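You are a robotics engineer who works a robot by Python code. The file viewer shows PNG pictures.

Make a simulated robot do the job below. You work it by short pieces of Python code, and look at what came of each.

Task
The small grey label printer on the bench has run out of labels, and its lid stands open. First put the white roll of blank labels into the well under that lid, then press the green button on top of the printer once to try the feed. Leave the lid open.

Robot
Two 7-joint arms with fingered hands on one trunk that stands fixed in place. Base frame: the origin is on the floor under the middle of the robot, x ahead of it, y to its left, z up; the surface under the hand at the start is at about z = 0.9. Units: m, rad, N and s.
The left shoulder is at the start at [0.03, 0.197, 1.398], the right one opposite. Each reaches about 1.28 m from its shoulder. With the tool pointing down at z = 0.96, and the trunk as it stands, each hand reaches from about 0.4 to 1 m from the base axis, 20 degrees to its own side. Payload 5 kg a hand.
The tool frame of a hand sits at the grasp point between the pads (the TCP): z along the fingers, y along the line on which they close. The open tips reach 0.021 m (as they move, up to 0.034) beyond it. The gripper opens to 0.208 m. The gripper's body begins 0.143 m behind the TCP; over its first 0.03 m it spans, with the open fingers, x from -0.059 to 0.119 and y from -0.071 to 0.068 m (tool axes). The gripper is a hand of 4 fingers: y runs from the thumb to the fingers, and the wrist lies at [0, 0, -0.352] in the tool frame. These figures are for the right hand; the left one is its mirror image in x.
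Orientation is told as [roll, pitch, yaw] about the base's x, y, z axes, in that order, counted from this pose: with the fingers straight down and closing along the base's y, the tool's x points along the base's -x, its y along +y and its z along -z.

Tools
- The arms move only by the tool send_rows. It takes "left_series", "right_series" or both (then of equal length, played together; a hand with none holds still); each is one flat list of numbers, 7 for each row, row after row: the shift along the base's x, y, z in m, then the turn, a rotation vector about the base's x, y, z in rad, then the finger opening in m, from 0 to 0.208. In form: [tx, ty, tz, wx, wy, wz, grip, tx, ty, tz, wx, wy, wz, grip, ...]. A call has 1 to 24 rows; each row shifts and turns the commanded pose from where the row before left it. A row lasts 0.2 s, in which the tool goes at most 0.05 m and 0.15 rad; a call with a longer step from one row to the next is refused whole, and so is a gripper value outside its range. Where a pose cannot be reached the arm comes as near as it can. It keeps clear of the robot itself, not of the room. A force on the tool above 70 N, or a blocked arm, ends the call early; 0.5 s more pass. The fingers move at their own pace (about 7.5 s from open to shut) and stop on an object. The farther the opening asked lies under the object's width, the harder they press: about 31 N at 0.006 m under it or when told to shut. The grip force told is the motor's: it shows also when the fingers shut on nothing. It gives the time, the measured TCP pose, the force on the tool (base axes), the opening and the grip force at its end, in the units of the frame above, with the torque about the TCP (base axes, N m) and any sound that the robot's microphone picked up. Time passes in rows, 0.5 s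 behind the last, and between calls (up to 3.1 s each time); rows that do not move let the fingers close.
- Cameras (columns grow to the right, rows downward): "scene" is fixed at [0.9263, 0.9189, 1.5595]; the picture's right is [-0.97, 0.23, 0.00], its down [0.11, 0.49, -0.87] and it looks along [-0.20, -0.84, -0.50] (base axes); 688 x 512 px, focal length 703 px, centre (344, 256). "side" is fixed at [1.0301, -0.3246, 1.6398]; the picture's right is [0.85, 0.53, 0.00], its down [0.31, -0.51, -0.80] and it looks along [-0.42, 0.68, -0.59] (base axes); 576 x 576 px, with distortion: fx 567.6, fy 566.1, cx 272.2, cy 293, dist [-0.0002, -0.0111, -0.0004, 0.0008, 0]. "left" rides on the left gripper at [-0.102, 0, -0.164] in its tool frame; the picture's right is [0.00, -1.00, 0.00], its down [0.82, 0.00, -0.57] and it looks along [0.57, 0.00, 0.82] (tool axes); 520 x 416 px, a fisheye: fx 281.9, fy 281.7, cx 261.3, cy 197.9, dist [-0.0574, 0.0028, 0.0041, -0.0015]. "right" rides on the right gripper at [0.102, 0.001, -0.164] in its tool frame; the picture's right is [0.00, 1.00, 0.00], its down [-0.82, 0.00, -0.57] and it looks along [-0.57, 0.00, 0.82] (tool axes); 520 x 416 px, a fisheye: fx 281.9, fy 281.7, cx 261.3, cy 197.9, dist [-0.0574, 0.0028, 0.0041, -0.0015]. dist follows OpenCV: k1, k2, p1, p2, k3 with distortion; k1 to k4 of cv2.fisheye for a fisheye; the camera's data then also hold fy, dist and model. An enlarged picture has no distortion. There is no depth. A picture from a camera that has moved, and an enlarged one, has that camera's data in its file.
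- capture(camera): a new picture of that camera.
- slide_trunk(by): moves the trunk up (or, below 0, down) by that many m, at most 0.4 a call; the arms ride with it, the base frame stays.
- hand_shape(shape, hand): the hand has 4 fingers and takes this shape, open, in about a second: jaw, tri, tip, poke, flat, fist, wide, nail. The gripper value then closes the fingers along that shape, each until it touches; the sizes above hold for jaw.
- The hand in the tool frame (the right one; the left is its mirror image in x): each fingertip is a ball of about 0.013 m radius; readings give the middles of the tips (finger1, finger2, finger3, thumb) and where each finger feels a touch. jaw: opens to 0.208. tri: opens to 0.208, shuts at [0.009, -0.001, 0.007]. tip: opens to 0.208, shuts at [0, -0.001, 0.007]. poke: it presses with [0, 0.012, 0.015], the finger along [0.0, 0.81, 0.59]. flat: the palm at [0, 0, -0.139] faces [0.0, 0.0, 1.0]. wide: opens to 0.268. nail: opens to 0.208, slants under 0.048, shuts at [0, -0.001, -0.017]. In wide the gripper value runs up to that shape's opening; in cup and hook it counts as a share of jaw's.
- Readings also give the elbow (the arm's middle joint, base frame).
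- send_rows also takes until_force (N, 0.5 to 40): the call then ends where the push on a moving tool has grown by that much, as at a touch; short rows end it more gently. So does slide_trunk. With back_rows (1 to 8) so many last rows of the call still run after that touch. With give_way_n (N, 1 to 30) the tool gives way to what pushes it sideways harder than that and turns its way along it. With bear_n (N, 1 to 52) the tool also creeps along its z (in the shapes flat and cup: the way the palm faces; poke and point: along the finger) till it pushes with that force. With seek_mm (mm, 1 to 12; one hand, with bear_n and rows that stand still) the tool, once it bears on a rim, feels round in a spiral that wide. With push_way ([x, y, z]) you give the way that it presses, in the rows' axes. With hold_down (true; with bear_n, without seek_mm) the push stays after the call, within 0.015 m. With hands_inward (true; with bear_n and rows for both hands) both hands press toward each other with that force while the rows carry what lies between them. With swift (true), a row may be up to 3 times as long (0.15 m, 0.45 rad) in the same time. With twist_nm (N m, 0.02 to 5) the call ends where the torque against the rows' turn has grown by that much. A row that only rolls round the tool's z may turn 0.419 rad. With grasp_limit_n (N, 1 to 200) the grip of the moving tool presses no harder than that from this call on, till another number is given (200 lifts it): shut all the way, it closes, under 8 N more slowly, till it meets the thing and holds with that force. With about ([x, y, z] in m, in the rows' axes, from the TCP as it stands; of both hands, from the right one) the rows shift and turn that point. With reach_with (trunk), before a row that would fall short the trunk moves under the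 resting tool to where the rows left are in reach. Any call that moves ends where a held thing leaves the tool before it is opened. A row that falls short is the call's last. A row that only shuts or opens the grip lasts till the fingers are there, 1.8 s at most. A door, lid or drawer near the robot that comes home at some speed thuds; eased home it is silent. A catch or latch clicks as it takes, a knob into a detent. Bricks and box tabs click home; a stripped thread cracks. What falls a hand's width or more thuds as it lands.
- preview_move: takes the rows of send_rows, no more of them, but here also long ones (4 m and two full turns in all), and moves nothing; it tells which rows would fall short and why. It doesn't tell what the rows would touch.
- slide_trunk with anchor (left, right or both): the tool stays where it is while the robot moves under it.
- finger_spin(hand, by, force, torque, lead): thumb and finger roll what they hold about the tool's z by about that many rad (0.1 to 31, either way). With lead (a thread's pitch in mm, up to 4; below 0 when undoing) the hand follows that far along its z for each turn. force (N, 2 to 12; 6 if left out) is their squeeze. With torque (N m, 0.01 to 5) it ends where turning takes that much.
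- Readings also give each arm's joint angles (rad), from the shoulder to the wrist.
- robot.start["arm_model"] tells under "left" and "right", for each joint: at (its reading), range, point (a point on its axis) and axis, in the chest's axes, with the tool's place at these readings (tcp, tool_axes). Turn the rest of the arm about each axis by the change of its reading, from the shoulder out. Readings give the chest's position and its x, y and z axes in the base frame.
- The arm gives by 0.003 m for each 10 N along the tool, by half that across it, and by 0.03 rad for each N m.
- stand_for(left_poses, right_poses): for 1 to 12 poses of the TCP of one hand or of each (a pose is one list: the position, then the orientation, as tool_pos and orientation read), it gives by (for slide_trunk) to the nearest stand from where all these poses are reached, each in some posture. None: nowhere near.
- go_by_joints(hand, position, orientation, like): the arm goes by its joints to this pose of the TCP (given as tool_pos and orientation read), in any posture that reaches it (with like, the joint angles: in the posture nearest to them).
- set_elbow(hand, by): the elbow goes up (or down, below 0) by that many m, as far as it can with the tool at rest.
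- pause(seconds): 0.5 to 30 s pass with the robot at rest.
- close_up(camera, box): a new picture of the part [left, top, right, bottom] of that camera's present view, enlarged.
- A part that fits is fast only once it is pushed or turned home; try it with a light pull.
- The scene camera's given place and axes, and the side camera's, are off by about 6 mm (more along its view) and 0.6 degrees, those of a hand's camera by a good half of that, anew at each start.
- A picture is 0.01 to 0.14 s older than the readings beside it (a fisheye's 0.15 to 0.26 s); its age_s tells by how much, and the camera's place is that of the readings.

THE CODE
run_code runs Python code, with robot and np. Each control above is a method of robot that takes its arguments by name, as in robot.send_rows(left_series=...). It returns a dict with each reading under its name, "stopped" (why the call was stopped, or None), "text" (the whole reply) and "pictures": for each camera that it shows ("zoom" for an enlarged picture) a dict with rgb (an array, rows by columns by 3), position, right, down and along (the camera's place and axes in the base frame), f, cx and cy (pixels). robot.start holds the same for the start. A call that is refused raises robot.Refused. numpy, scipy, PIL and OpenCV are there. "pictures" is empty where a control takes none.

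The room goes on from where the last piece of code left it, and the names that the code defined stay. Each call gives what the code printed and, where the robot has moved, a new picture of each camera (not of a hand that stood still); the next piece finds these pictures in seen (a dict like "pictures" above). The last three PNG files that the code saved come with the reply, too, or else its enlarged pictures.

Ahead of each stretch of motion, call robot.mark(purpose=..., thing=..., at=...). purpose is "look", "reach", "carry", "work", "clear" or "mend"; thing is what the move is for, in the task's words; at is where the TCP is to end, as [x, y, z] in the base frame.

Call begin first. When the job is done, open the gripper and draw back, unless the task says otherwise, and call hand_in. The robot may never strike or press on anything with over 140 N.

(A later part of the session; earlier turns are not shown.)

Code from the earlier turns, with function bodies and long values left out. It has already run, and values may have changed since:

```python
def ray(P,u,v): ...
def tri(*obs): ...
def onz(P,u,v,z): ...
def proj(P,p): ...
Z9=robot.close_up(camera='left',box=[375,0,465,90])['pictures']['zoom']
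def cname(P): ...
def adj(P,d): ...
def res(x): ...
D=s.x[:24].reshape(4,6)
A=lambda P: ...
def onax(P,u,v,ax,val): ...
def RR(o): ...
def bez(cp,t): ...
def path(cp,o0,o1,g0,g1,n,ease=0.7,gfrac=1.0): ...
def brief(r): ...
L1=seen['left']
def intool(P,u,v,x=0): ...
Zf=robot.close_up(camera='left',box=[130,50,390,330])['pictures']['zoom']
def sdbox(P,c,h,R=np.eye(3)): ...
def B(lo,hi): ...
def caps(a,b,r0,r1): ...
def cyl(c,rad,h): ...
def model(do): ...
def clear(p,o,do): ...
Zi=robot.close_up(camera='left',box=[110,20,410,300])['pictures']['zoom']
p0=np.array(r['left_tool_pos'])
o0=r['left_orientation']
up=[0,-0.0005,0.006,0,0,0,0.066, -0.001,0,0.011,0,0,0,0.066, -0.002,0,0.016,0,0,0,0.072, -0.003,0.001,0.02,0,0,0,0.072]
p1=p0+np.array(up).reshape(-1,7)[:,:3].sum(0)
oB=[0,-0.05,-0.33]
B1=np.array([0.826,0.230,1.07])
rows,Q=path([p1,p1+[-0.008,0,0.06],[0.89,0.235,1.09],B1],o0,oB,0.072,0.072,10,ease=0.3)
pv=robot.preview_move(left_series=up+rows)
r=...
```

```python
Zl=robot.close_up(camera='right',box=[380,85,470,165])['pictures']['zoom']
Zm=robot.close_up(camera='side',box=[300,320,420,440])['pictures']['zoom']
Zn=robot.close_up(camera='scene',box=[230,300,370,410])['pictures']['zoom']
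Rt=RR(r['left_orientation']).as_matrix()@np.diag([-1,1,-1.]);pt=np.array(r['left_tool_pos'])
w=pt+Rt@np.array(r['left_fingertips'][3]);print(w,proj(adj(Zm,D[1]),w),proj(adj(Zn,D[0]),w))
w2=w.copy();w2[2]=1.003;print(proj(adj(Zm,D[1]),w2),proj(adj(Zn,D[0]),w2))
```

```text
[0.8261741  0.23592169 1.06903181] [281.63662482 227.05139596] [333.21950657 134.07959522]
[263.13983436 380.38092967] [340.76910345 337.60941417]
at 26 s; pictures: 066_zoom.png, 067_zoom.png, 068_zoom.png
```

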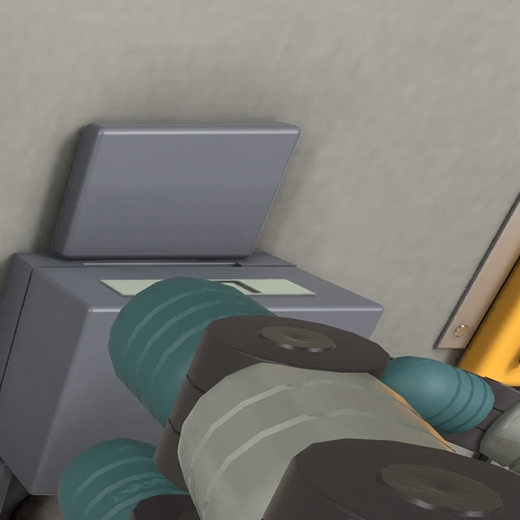

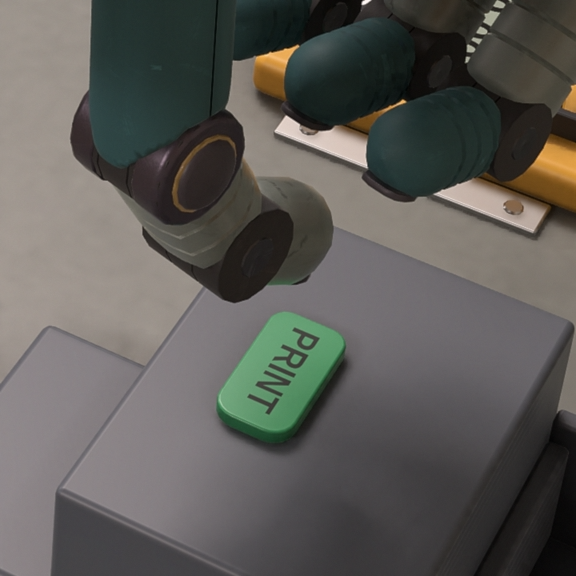

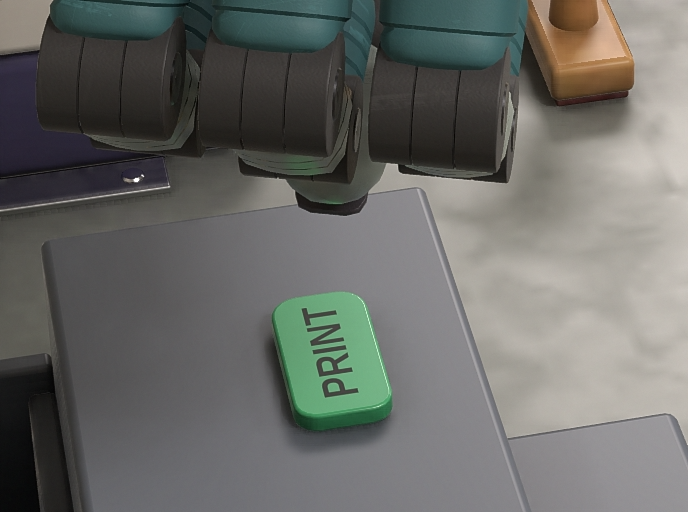

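```python
p0=np.array(r['left_tool_pos']);B2=np.array([0.8275,0.2325,1.026])
robot.mark(purpose='reach',thing='green button',at=B2.tolist())
rows,Q=path([p0,B2],r['left_orientation'],r['left_orientation'],0,0,4)
r=robot.send_rows(left_series=rows);brief(r)
if not r['stopped'] and abs(r['left_ft_force'][2])<2.5:
    robot.mark(purpose='work',thing='green button',at=[0.8275,0.2325,1.015])
    r=robot.send_rows(left_series=[0,0,-0.002,0,0,0,0]*3+[0,0,-0.0015,0,0,0,0]*8+[0,0,0.008,0,0,0,0,0,0,0.014,0,0,0,0],until_force=9,back_rows=2);print(r['text'])
Zl=robot.close_up(camera='right',box=[380,85,470,165])['pictures']['zoom']
Zn=robot.close_up(camera='scene',box=[230,320,410,480])['pictures']['zoom']
```

```text
stopped None
t 27.5
left_tool_pos [0.8275, 0.2324, 1.0249]
left_orientation [-0.003, -0.048, -0.326]
left_ft_force [-0.5, -1.2, 2.4]
left_wrist_torque [0.01, 0.01, 0.02]
left_grip_width 0.0
left_grasp_force 0.0
left_fingertips [[-0.0376, 0.0183, -0.0528], [-0.0005, 0.018, -0.0532], [0.0369, 0.0175, -0.0535], [0.0004, 0.0003, 0.0049]]
left_elbow [0.4422, 0.289, 1.6325]
right_tool_pos [0.7498, -0.0728, 1.2637]
['left_touch: [-, -, -, [0.0092, 0.005, 0.0231]]']
t: 29.8
left_tool_pos: [0.8271, 0.2323, 1.0465]
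left_orientation: [-0.003, -0.048, -0.326]
left_ft_force: [-0.6, 0.3, 0.3]
left_wrist_torque: [-0.01, 0.0, 0.0]
left_grip_width: 0.0
left_grasp_force: 0.0
left_shape: poke
left_fingertips: [[-0.0376, 0.0183, -0.0528], [-0.0005, 0.018, -0.0532], [0.0369, 0.0175, -0.0535], [0.0001, -0.0003, 0.0067]]
left_joint angles: [0.003, 0.908, -0.073, 1.337, -0.363, 0.862, 1.421]
left_elbow: [0.4361, 0.2913, 1.6428]
right_tool_pos: [0.7502, -0.0728, 1.2634]
right_orientation: [-0.001, 0.003, 0.001]
right_ft_force: [1.3, 0.0, 0.6]
right_wrist_torque: [0.0, 0.02, 0.0]
right_grip_width: 0.2077
right_grasp_force: 0.2
right_shape: jaw
right_fingertips: [[0.0368, 0.1165, 0.0102], [0.0, 0.1166, 0.0094], [-0.0368, 0.1162, 0.0088], [-0.0008, -0.1191, 0.0063]]
right_joint angles: [-0.223, 0.675, 0.063, 1.412, -0.408, 1.183, -1.117]
right_elbow: [0.352, -0.246, 1.7511]
left joints allow a turn about the tool's z of: [4.712, -2.269]
a touch in row 4; it went on from row 12
trunk travel left (down, up): [-0.251, 0.239]
chest position: [0.0066, 0.0005, 1.3965]
chest axes: [[1.0, 0.0, -0.0049], [0.0, 1.0, -0.0005], [0.0049, 0.0005, 1.0]]
at 30 s; pictures: scene, left, side, 071_zoom.png, 072_zoom.png
```

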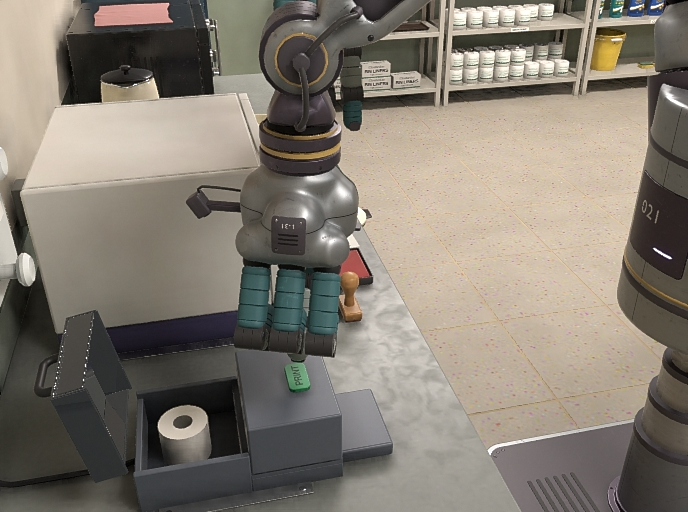

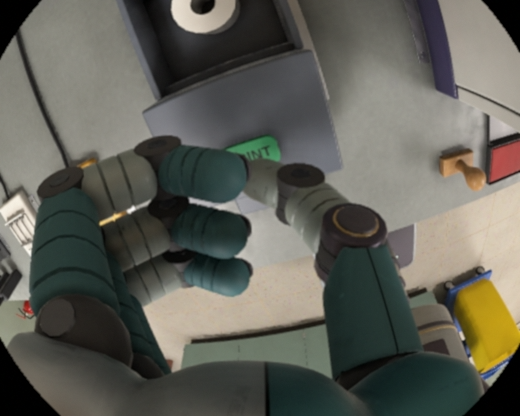

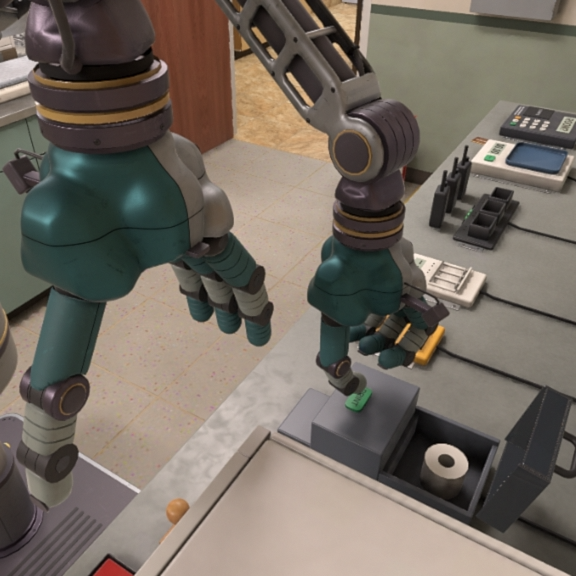

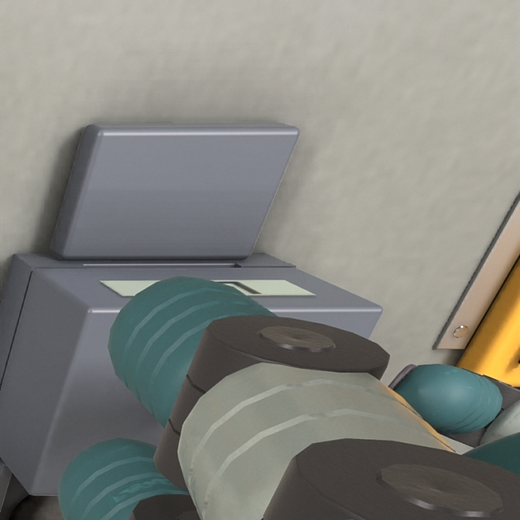

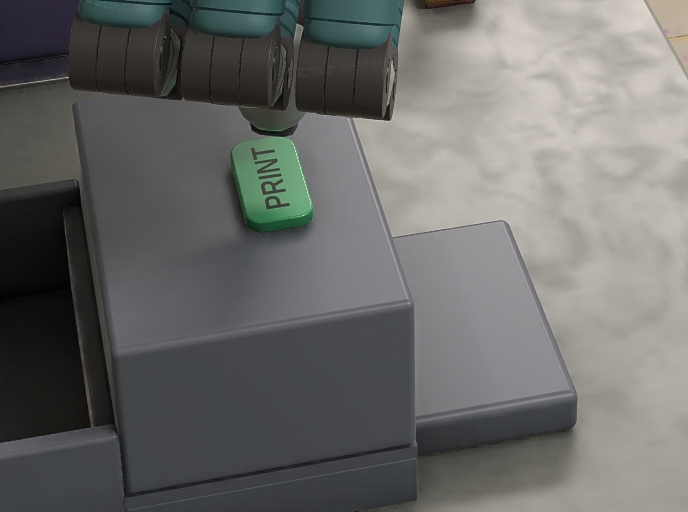

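```python
Zm=robot.close_up(camera='side',box=[305,335,401,431])['pictures']['zoom']
Zn=robot.close_up(camera='scene',box=[241,325,355,410])['pictures']['zoom']
Zo=robot.close_up(camera='left',box=[210,115,320,225])['pictures']['zoom']
Rt=RR(r['left_orientation']).as_matrix()@np.diag([-1,1,-1.]);pt=np.array(r['left_tool_pos'])
for t in (r['left_fingertips'][3],[0,0.0044,0.0249],[0.0092,0.0044,0.0249],[-0.0092,0.0044,0.0249]):
    w=pt+Rt@np.array(t);print(w.round(4),proj(adj(Zm,D[1]),w).round(1),proj(adj(Zn,D[0]),w).round(1),proj(Zo,w).round(1))
print('button by hand cam',tri((L1,52,44),(Zf,348,414),(Z9,249,313.5)))
```

```text
[0.8272 0.2319 1.0398] [308.4 293.1] [338.1 131. ] [253.5 306.3]
[0.8296 0.236  1.0216] [318.2 338.8] [332.6 216.7] [224.9 250. ]
[0.8209 0.239  1.0212] [290.9 319. ] [377.4 221.3] [225.1 297.3]
[0.8383 0.2331 1.0221] [345.9 359. ] [287.8 212.1] [224.7 200.4]
button by hand cam (array([0.8291, 0.2405, 1.0029]), [0.0026, 0.0009, 0.002])
at 30 s; pictures: 074_zoom.png, 075_zoom.png, 076_zoom.png
```

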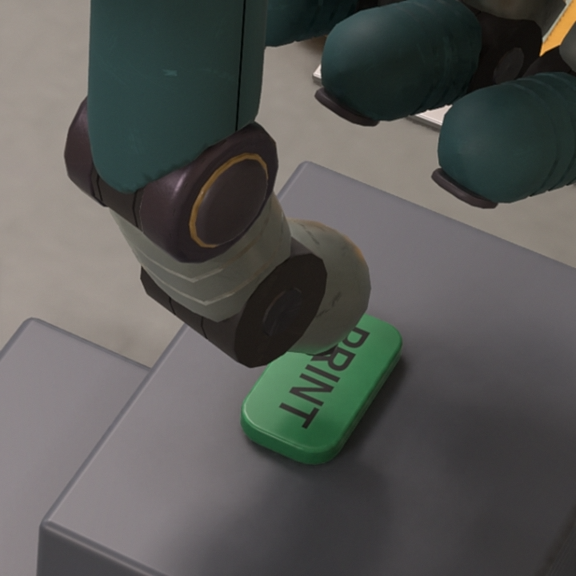

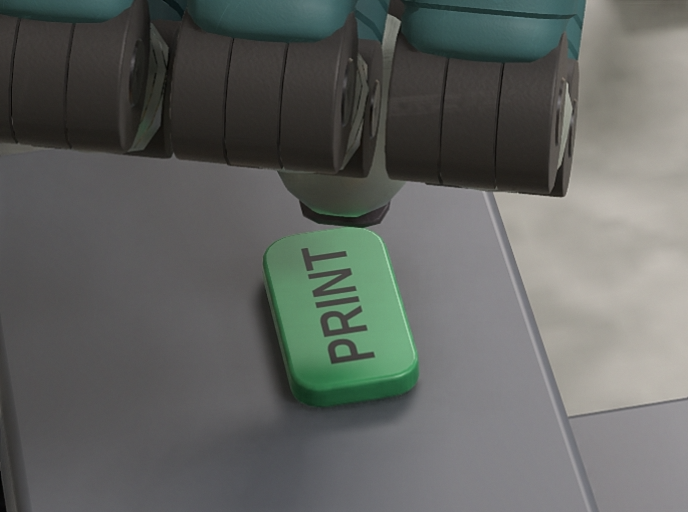

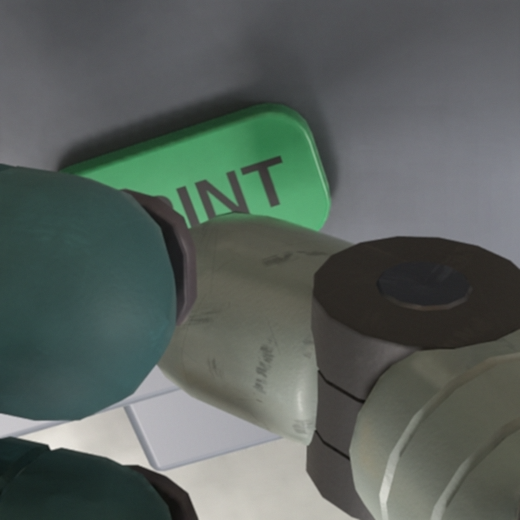

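```python
p0=np.array(r['left_tool_pos']);E=np.array([0.63,0.30,1.12]);oE=[0,-0.3,-0.25]
rows,Q=path([p0,p0+[-0.02,0.005,0.07],E],r['left_orientation'],oE,0,0,10)
pv=robot.preview_move(left_series=rows);print(pv['text'])
if 'every row is in reach' in pv['text']:
    robot.mark(purpose='clear',thing='green button',at=E.tolist())
    r=robot.send_rows(left_series=rows);brief(r)
    r=robot.hand_shape(shape='jaw',hand='left');brief(r)
Lc=robot.capture(camera='left')['pictures']['left']
u,v=proj(Lc,[0.79,0.24,0.97]);print(u,v)
Zp=robot.close_up(camera='left',box=[int(u-70),int(max(0,v-50)),int(u+70),int(max(0,v-50)+110)])
Zq=robot.close_up(camera='scene',box=[20,290,420,512])
```

```text
every row is in reach
left fingertips at the last pose, as now bent (base frame): [[0.654, 0.313, 1.182], [0.62, 0.321, 1.171], [0.586, 0.33, 1.16], [0.632, 0.3, 1.115]]
stopped None
t 32.3
left_tool_pos [0.6309, 0.3002, 1.1186]
left_orientation [-0.001, -0.305, -0.247]
left_ft_force [-0.4, 1.3, 0.1]
left_wrist_torque [-0.04, 0.04, 0.02]
left_grip_width 0.0
left_grasp_force 0.0
left_fingertips [[-0.0376, 0.0183, -0.0528], [-0.0005, 0.018, -0.0532], [0.0369, 0.0175, -0.0535], [0.0001, -0.0003, 0.0067]]
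left_elbow [0.2414, 0.3637, 1.8022]
right_tool_pos [0.7503, -0.0722, 1.2633]
[]
stopped None
t 33.2
left_tool_pos [0.6306, 0.3001, 1.1187]
left_orientation [-0.004, -0.302, -0.247]
left_ft_force [-0.3, 1.1, 1.0]
left_wrist_torque [0.02, -0.01, 0.01]
left_grip_width 0.206
left_grasp_force 0.1
left_fingertips [[-0.0374, 0.1141, 0.0086], [-0.0001, 0.1137, 0.0091], [0.0375, 0.1136, 0.009], [0.0003, -0.113, 0.009]]
left_elbow [0.2363, 0.3606, 1.7957]
right_tool_pos [0.75, -0.0723, 1.2635]
[]
277.9382169245086 18.46888293003721
at 33 s; pictures: scene, left, side, 081_zoom.png, 082_zoom.png
```

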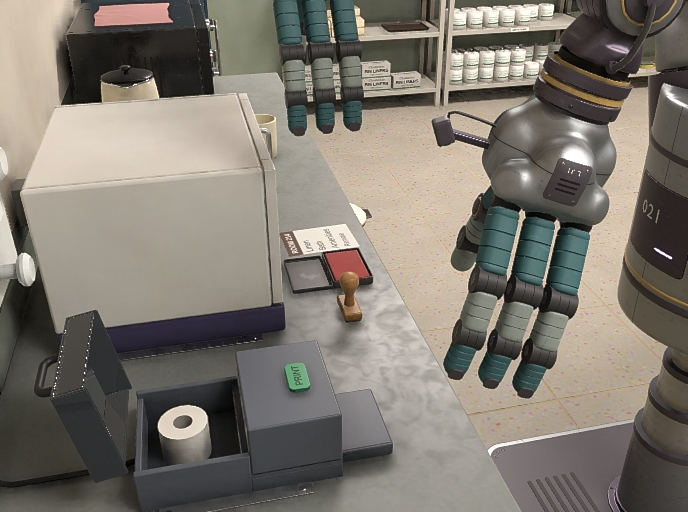

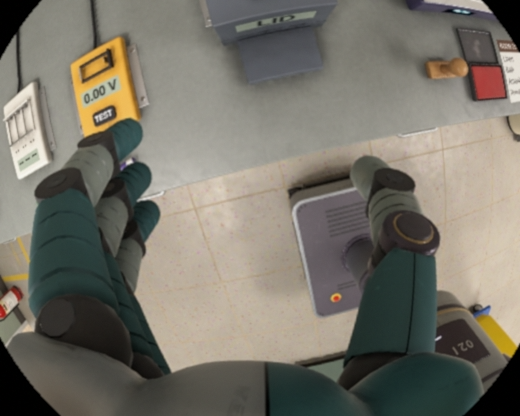

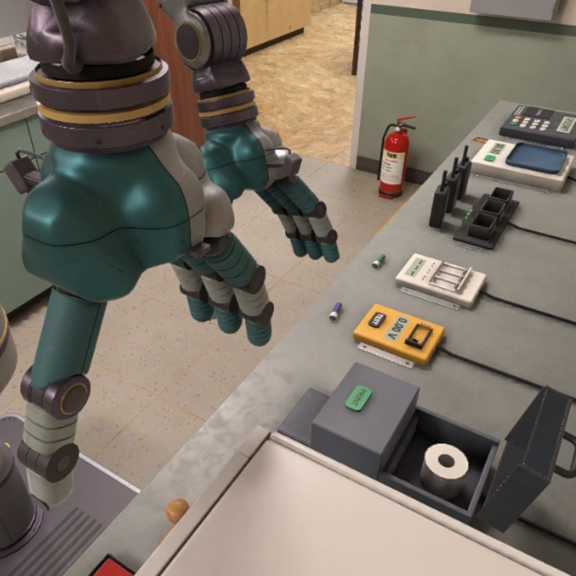

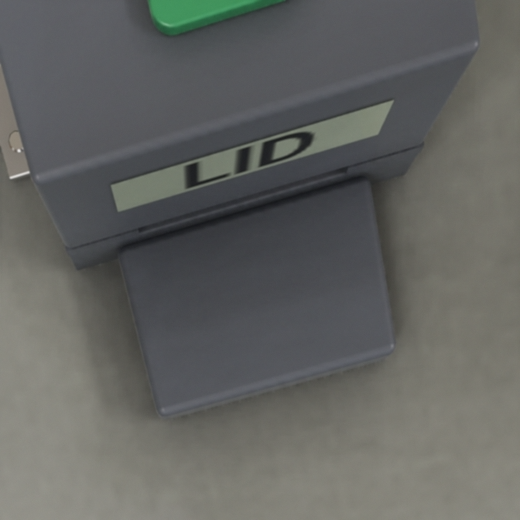

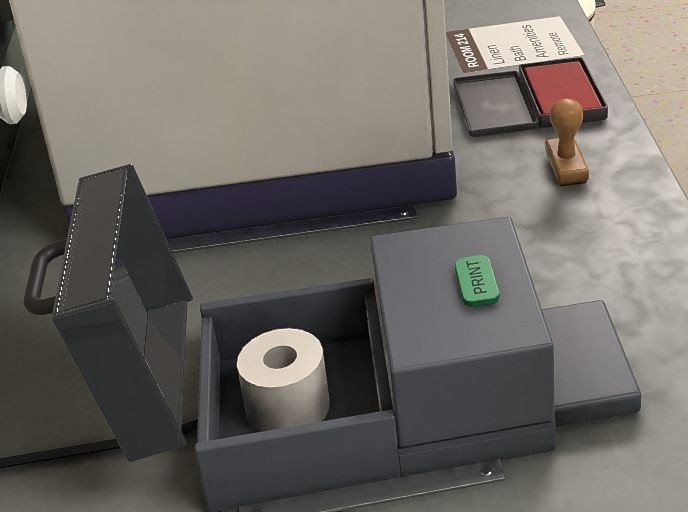

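Request:
hand_in()

```text
Handed in.
```

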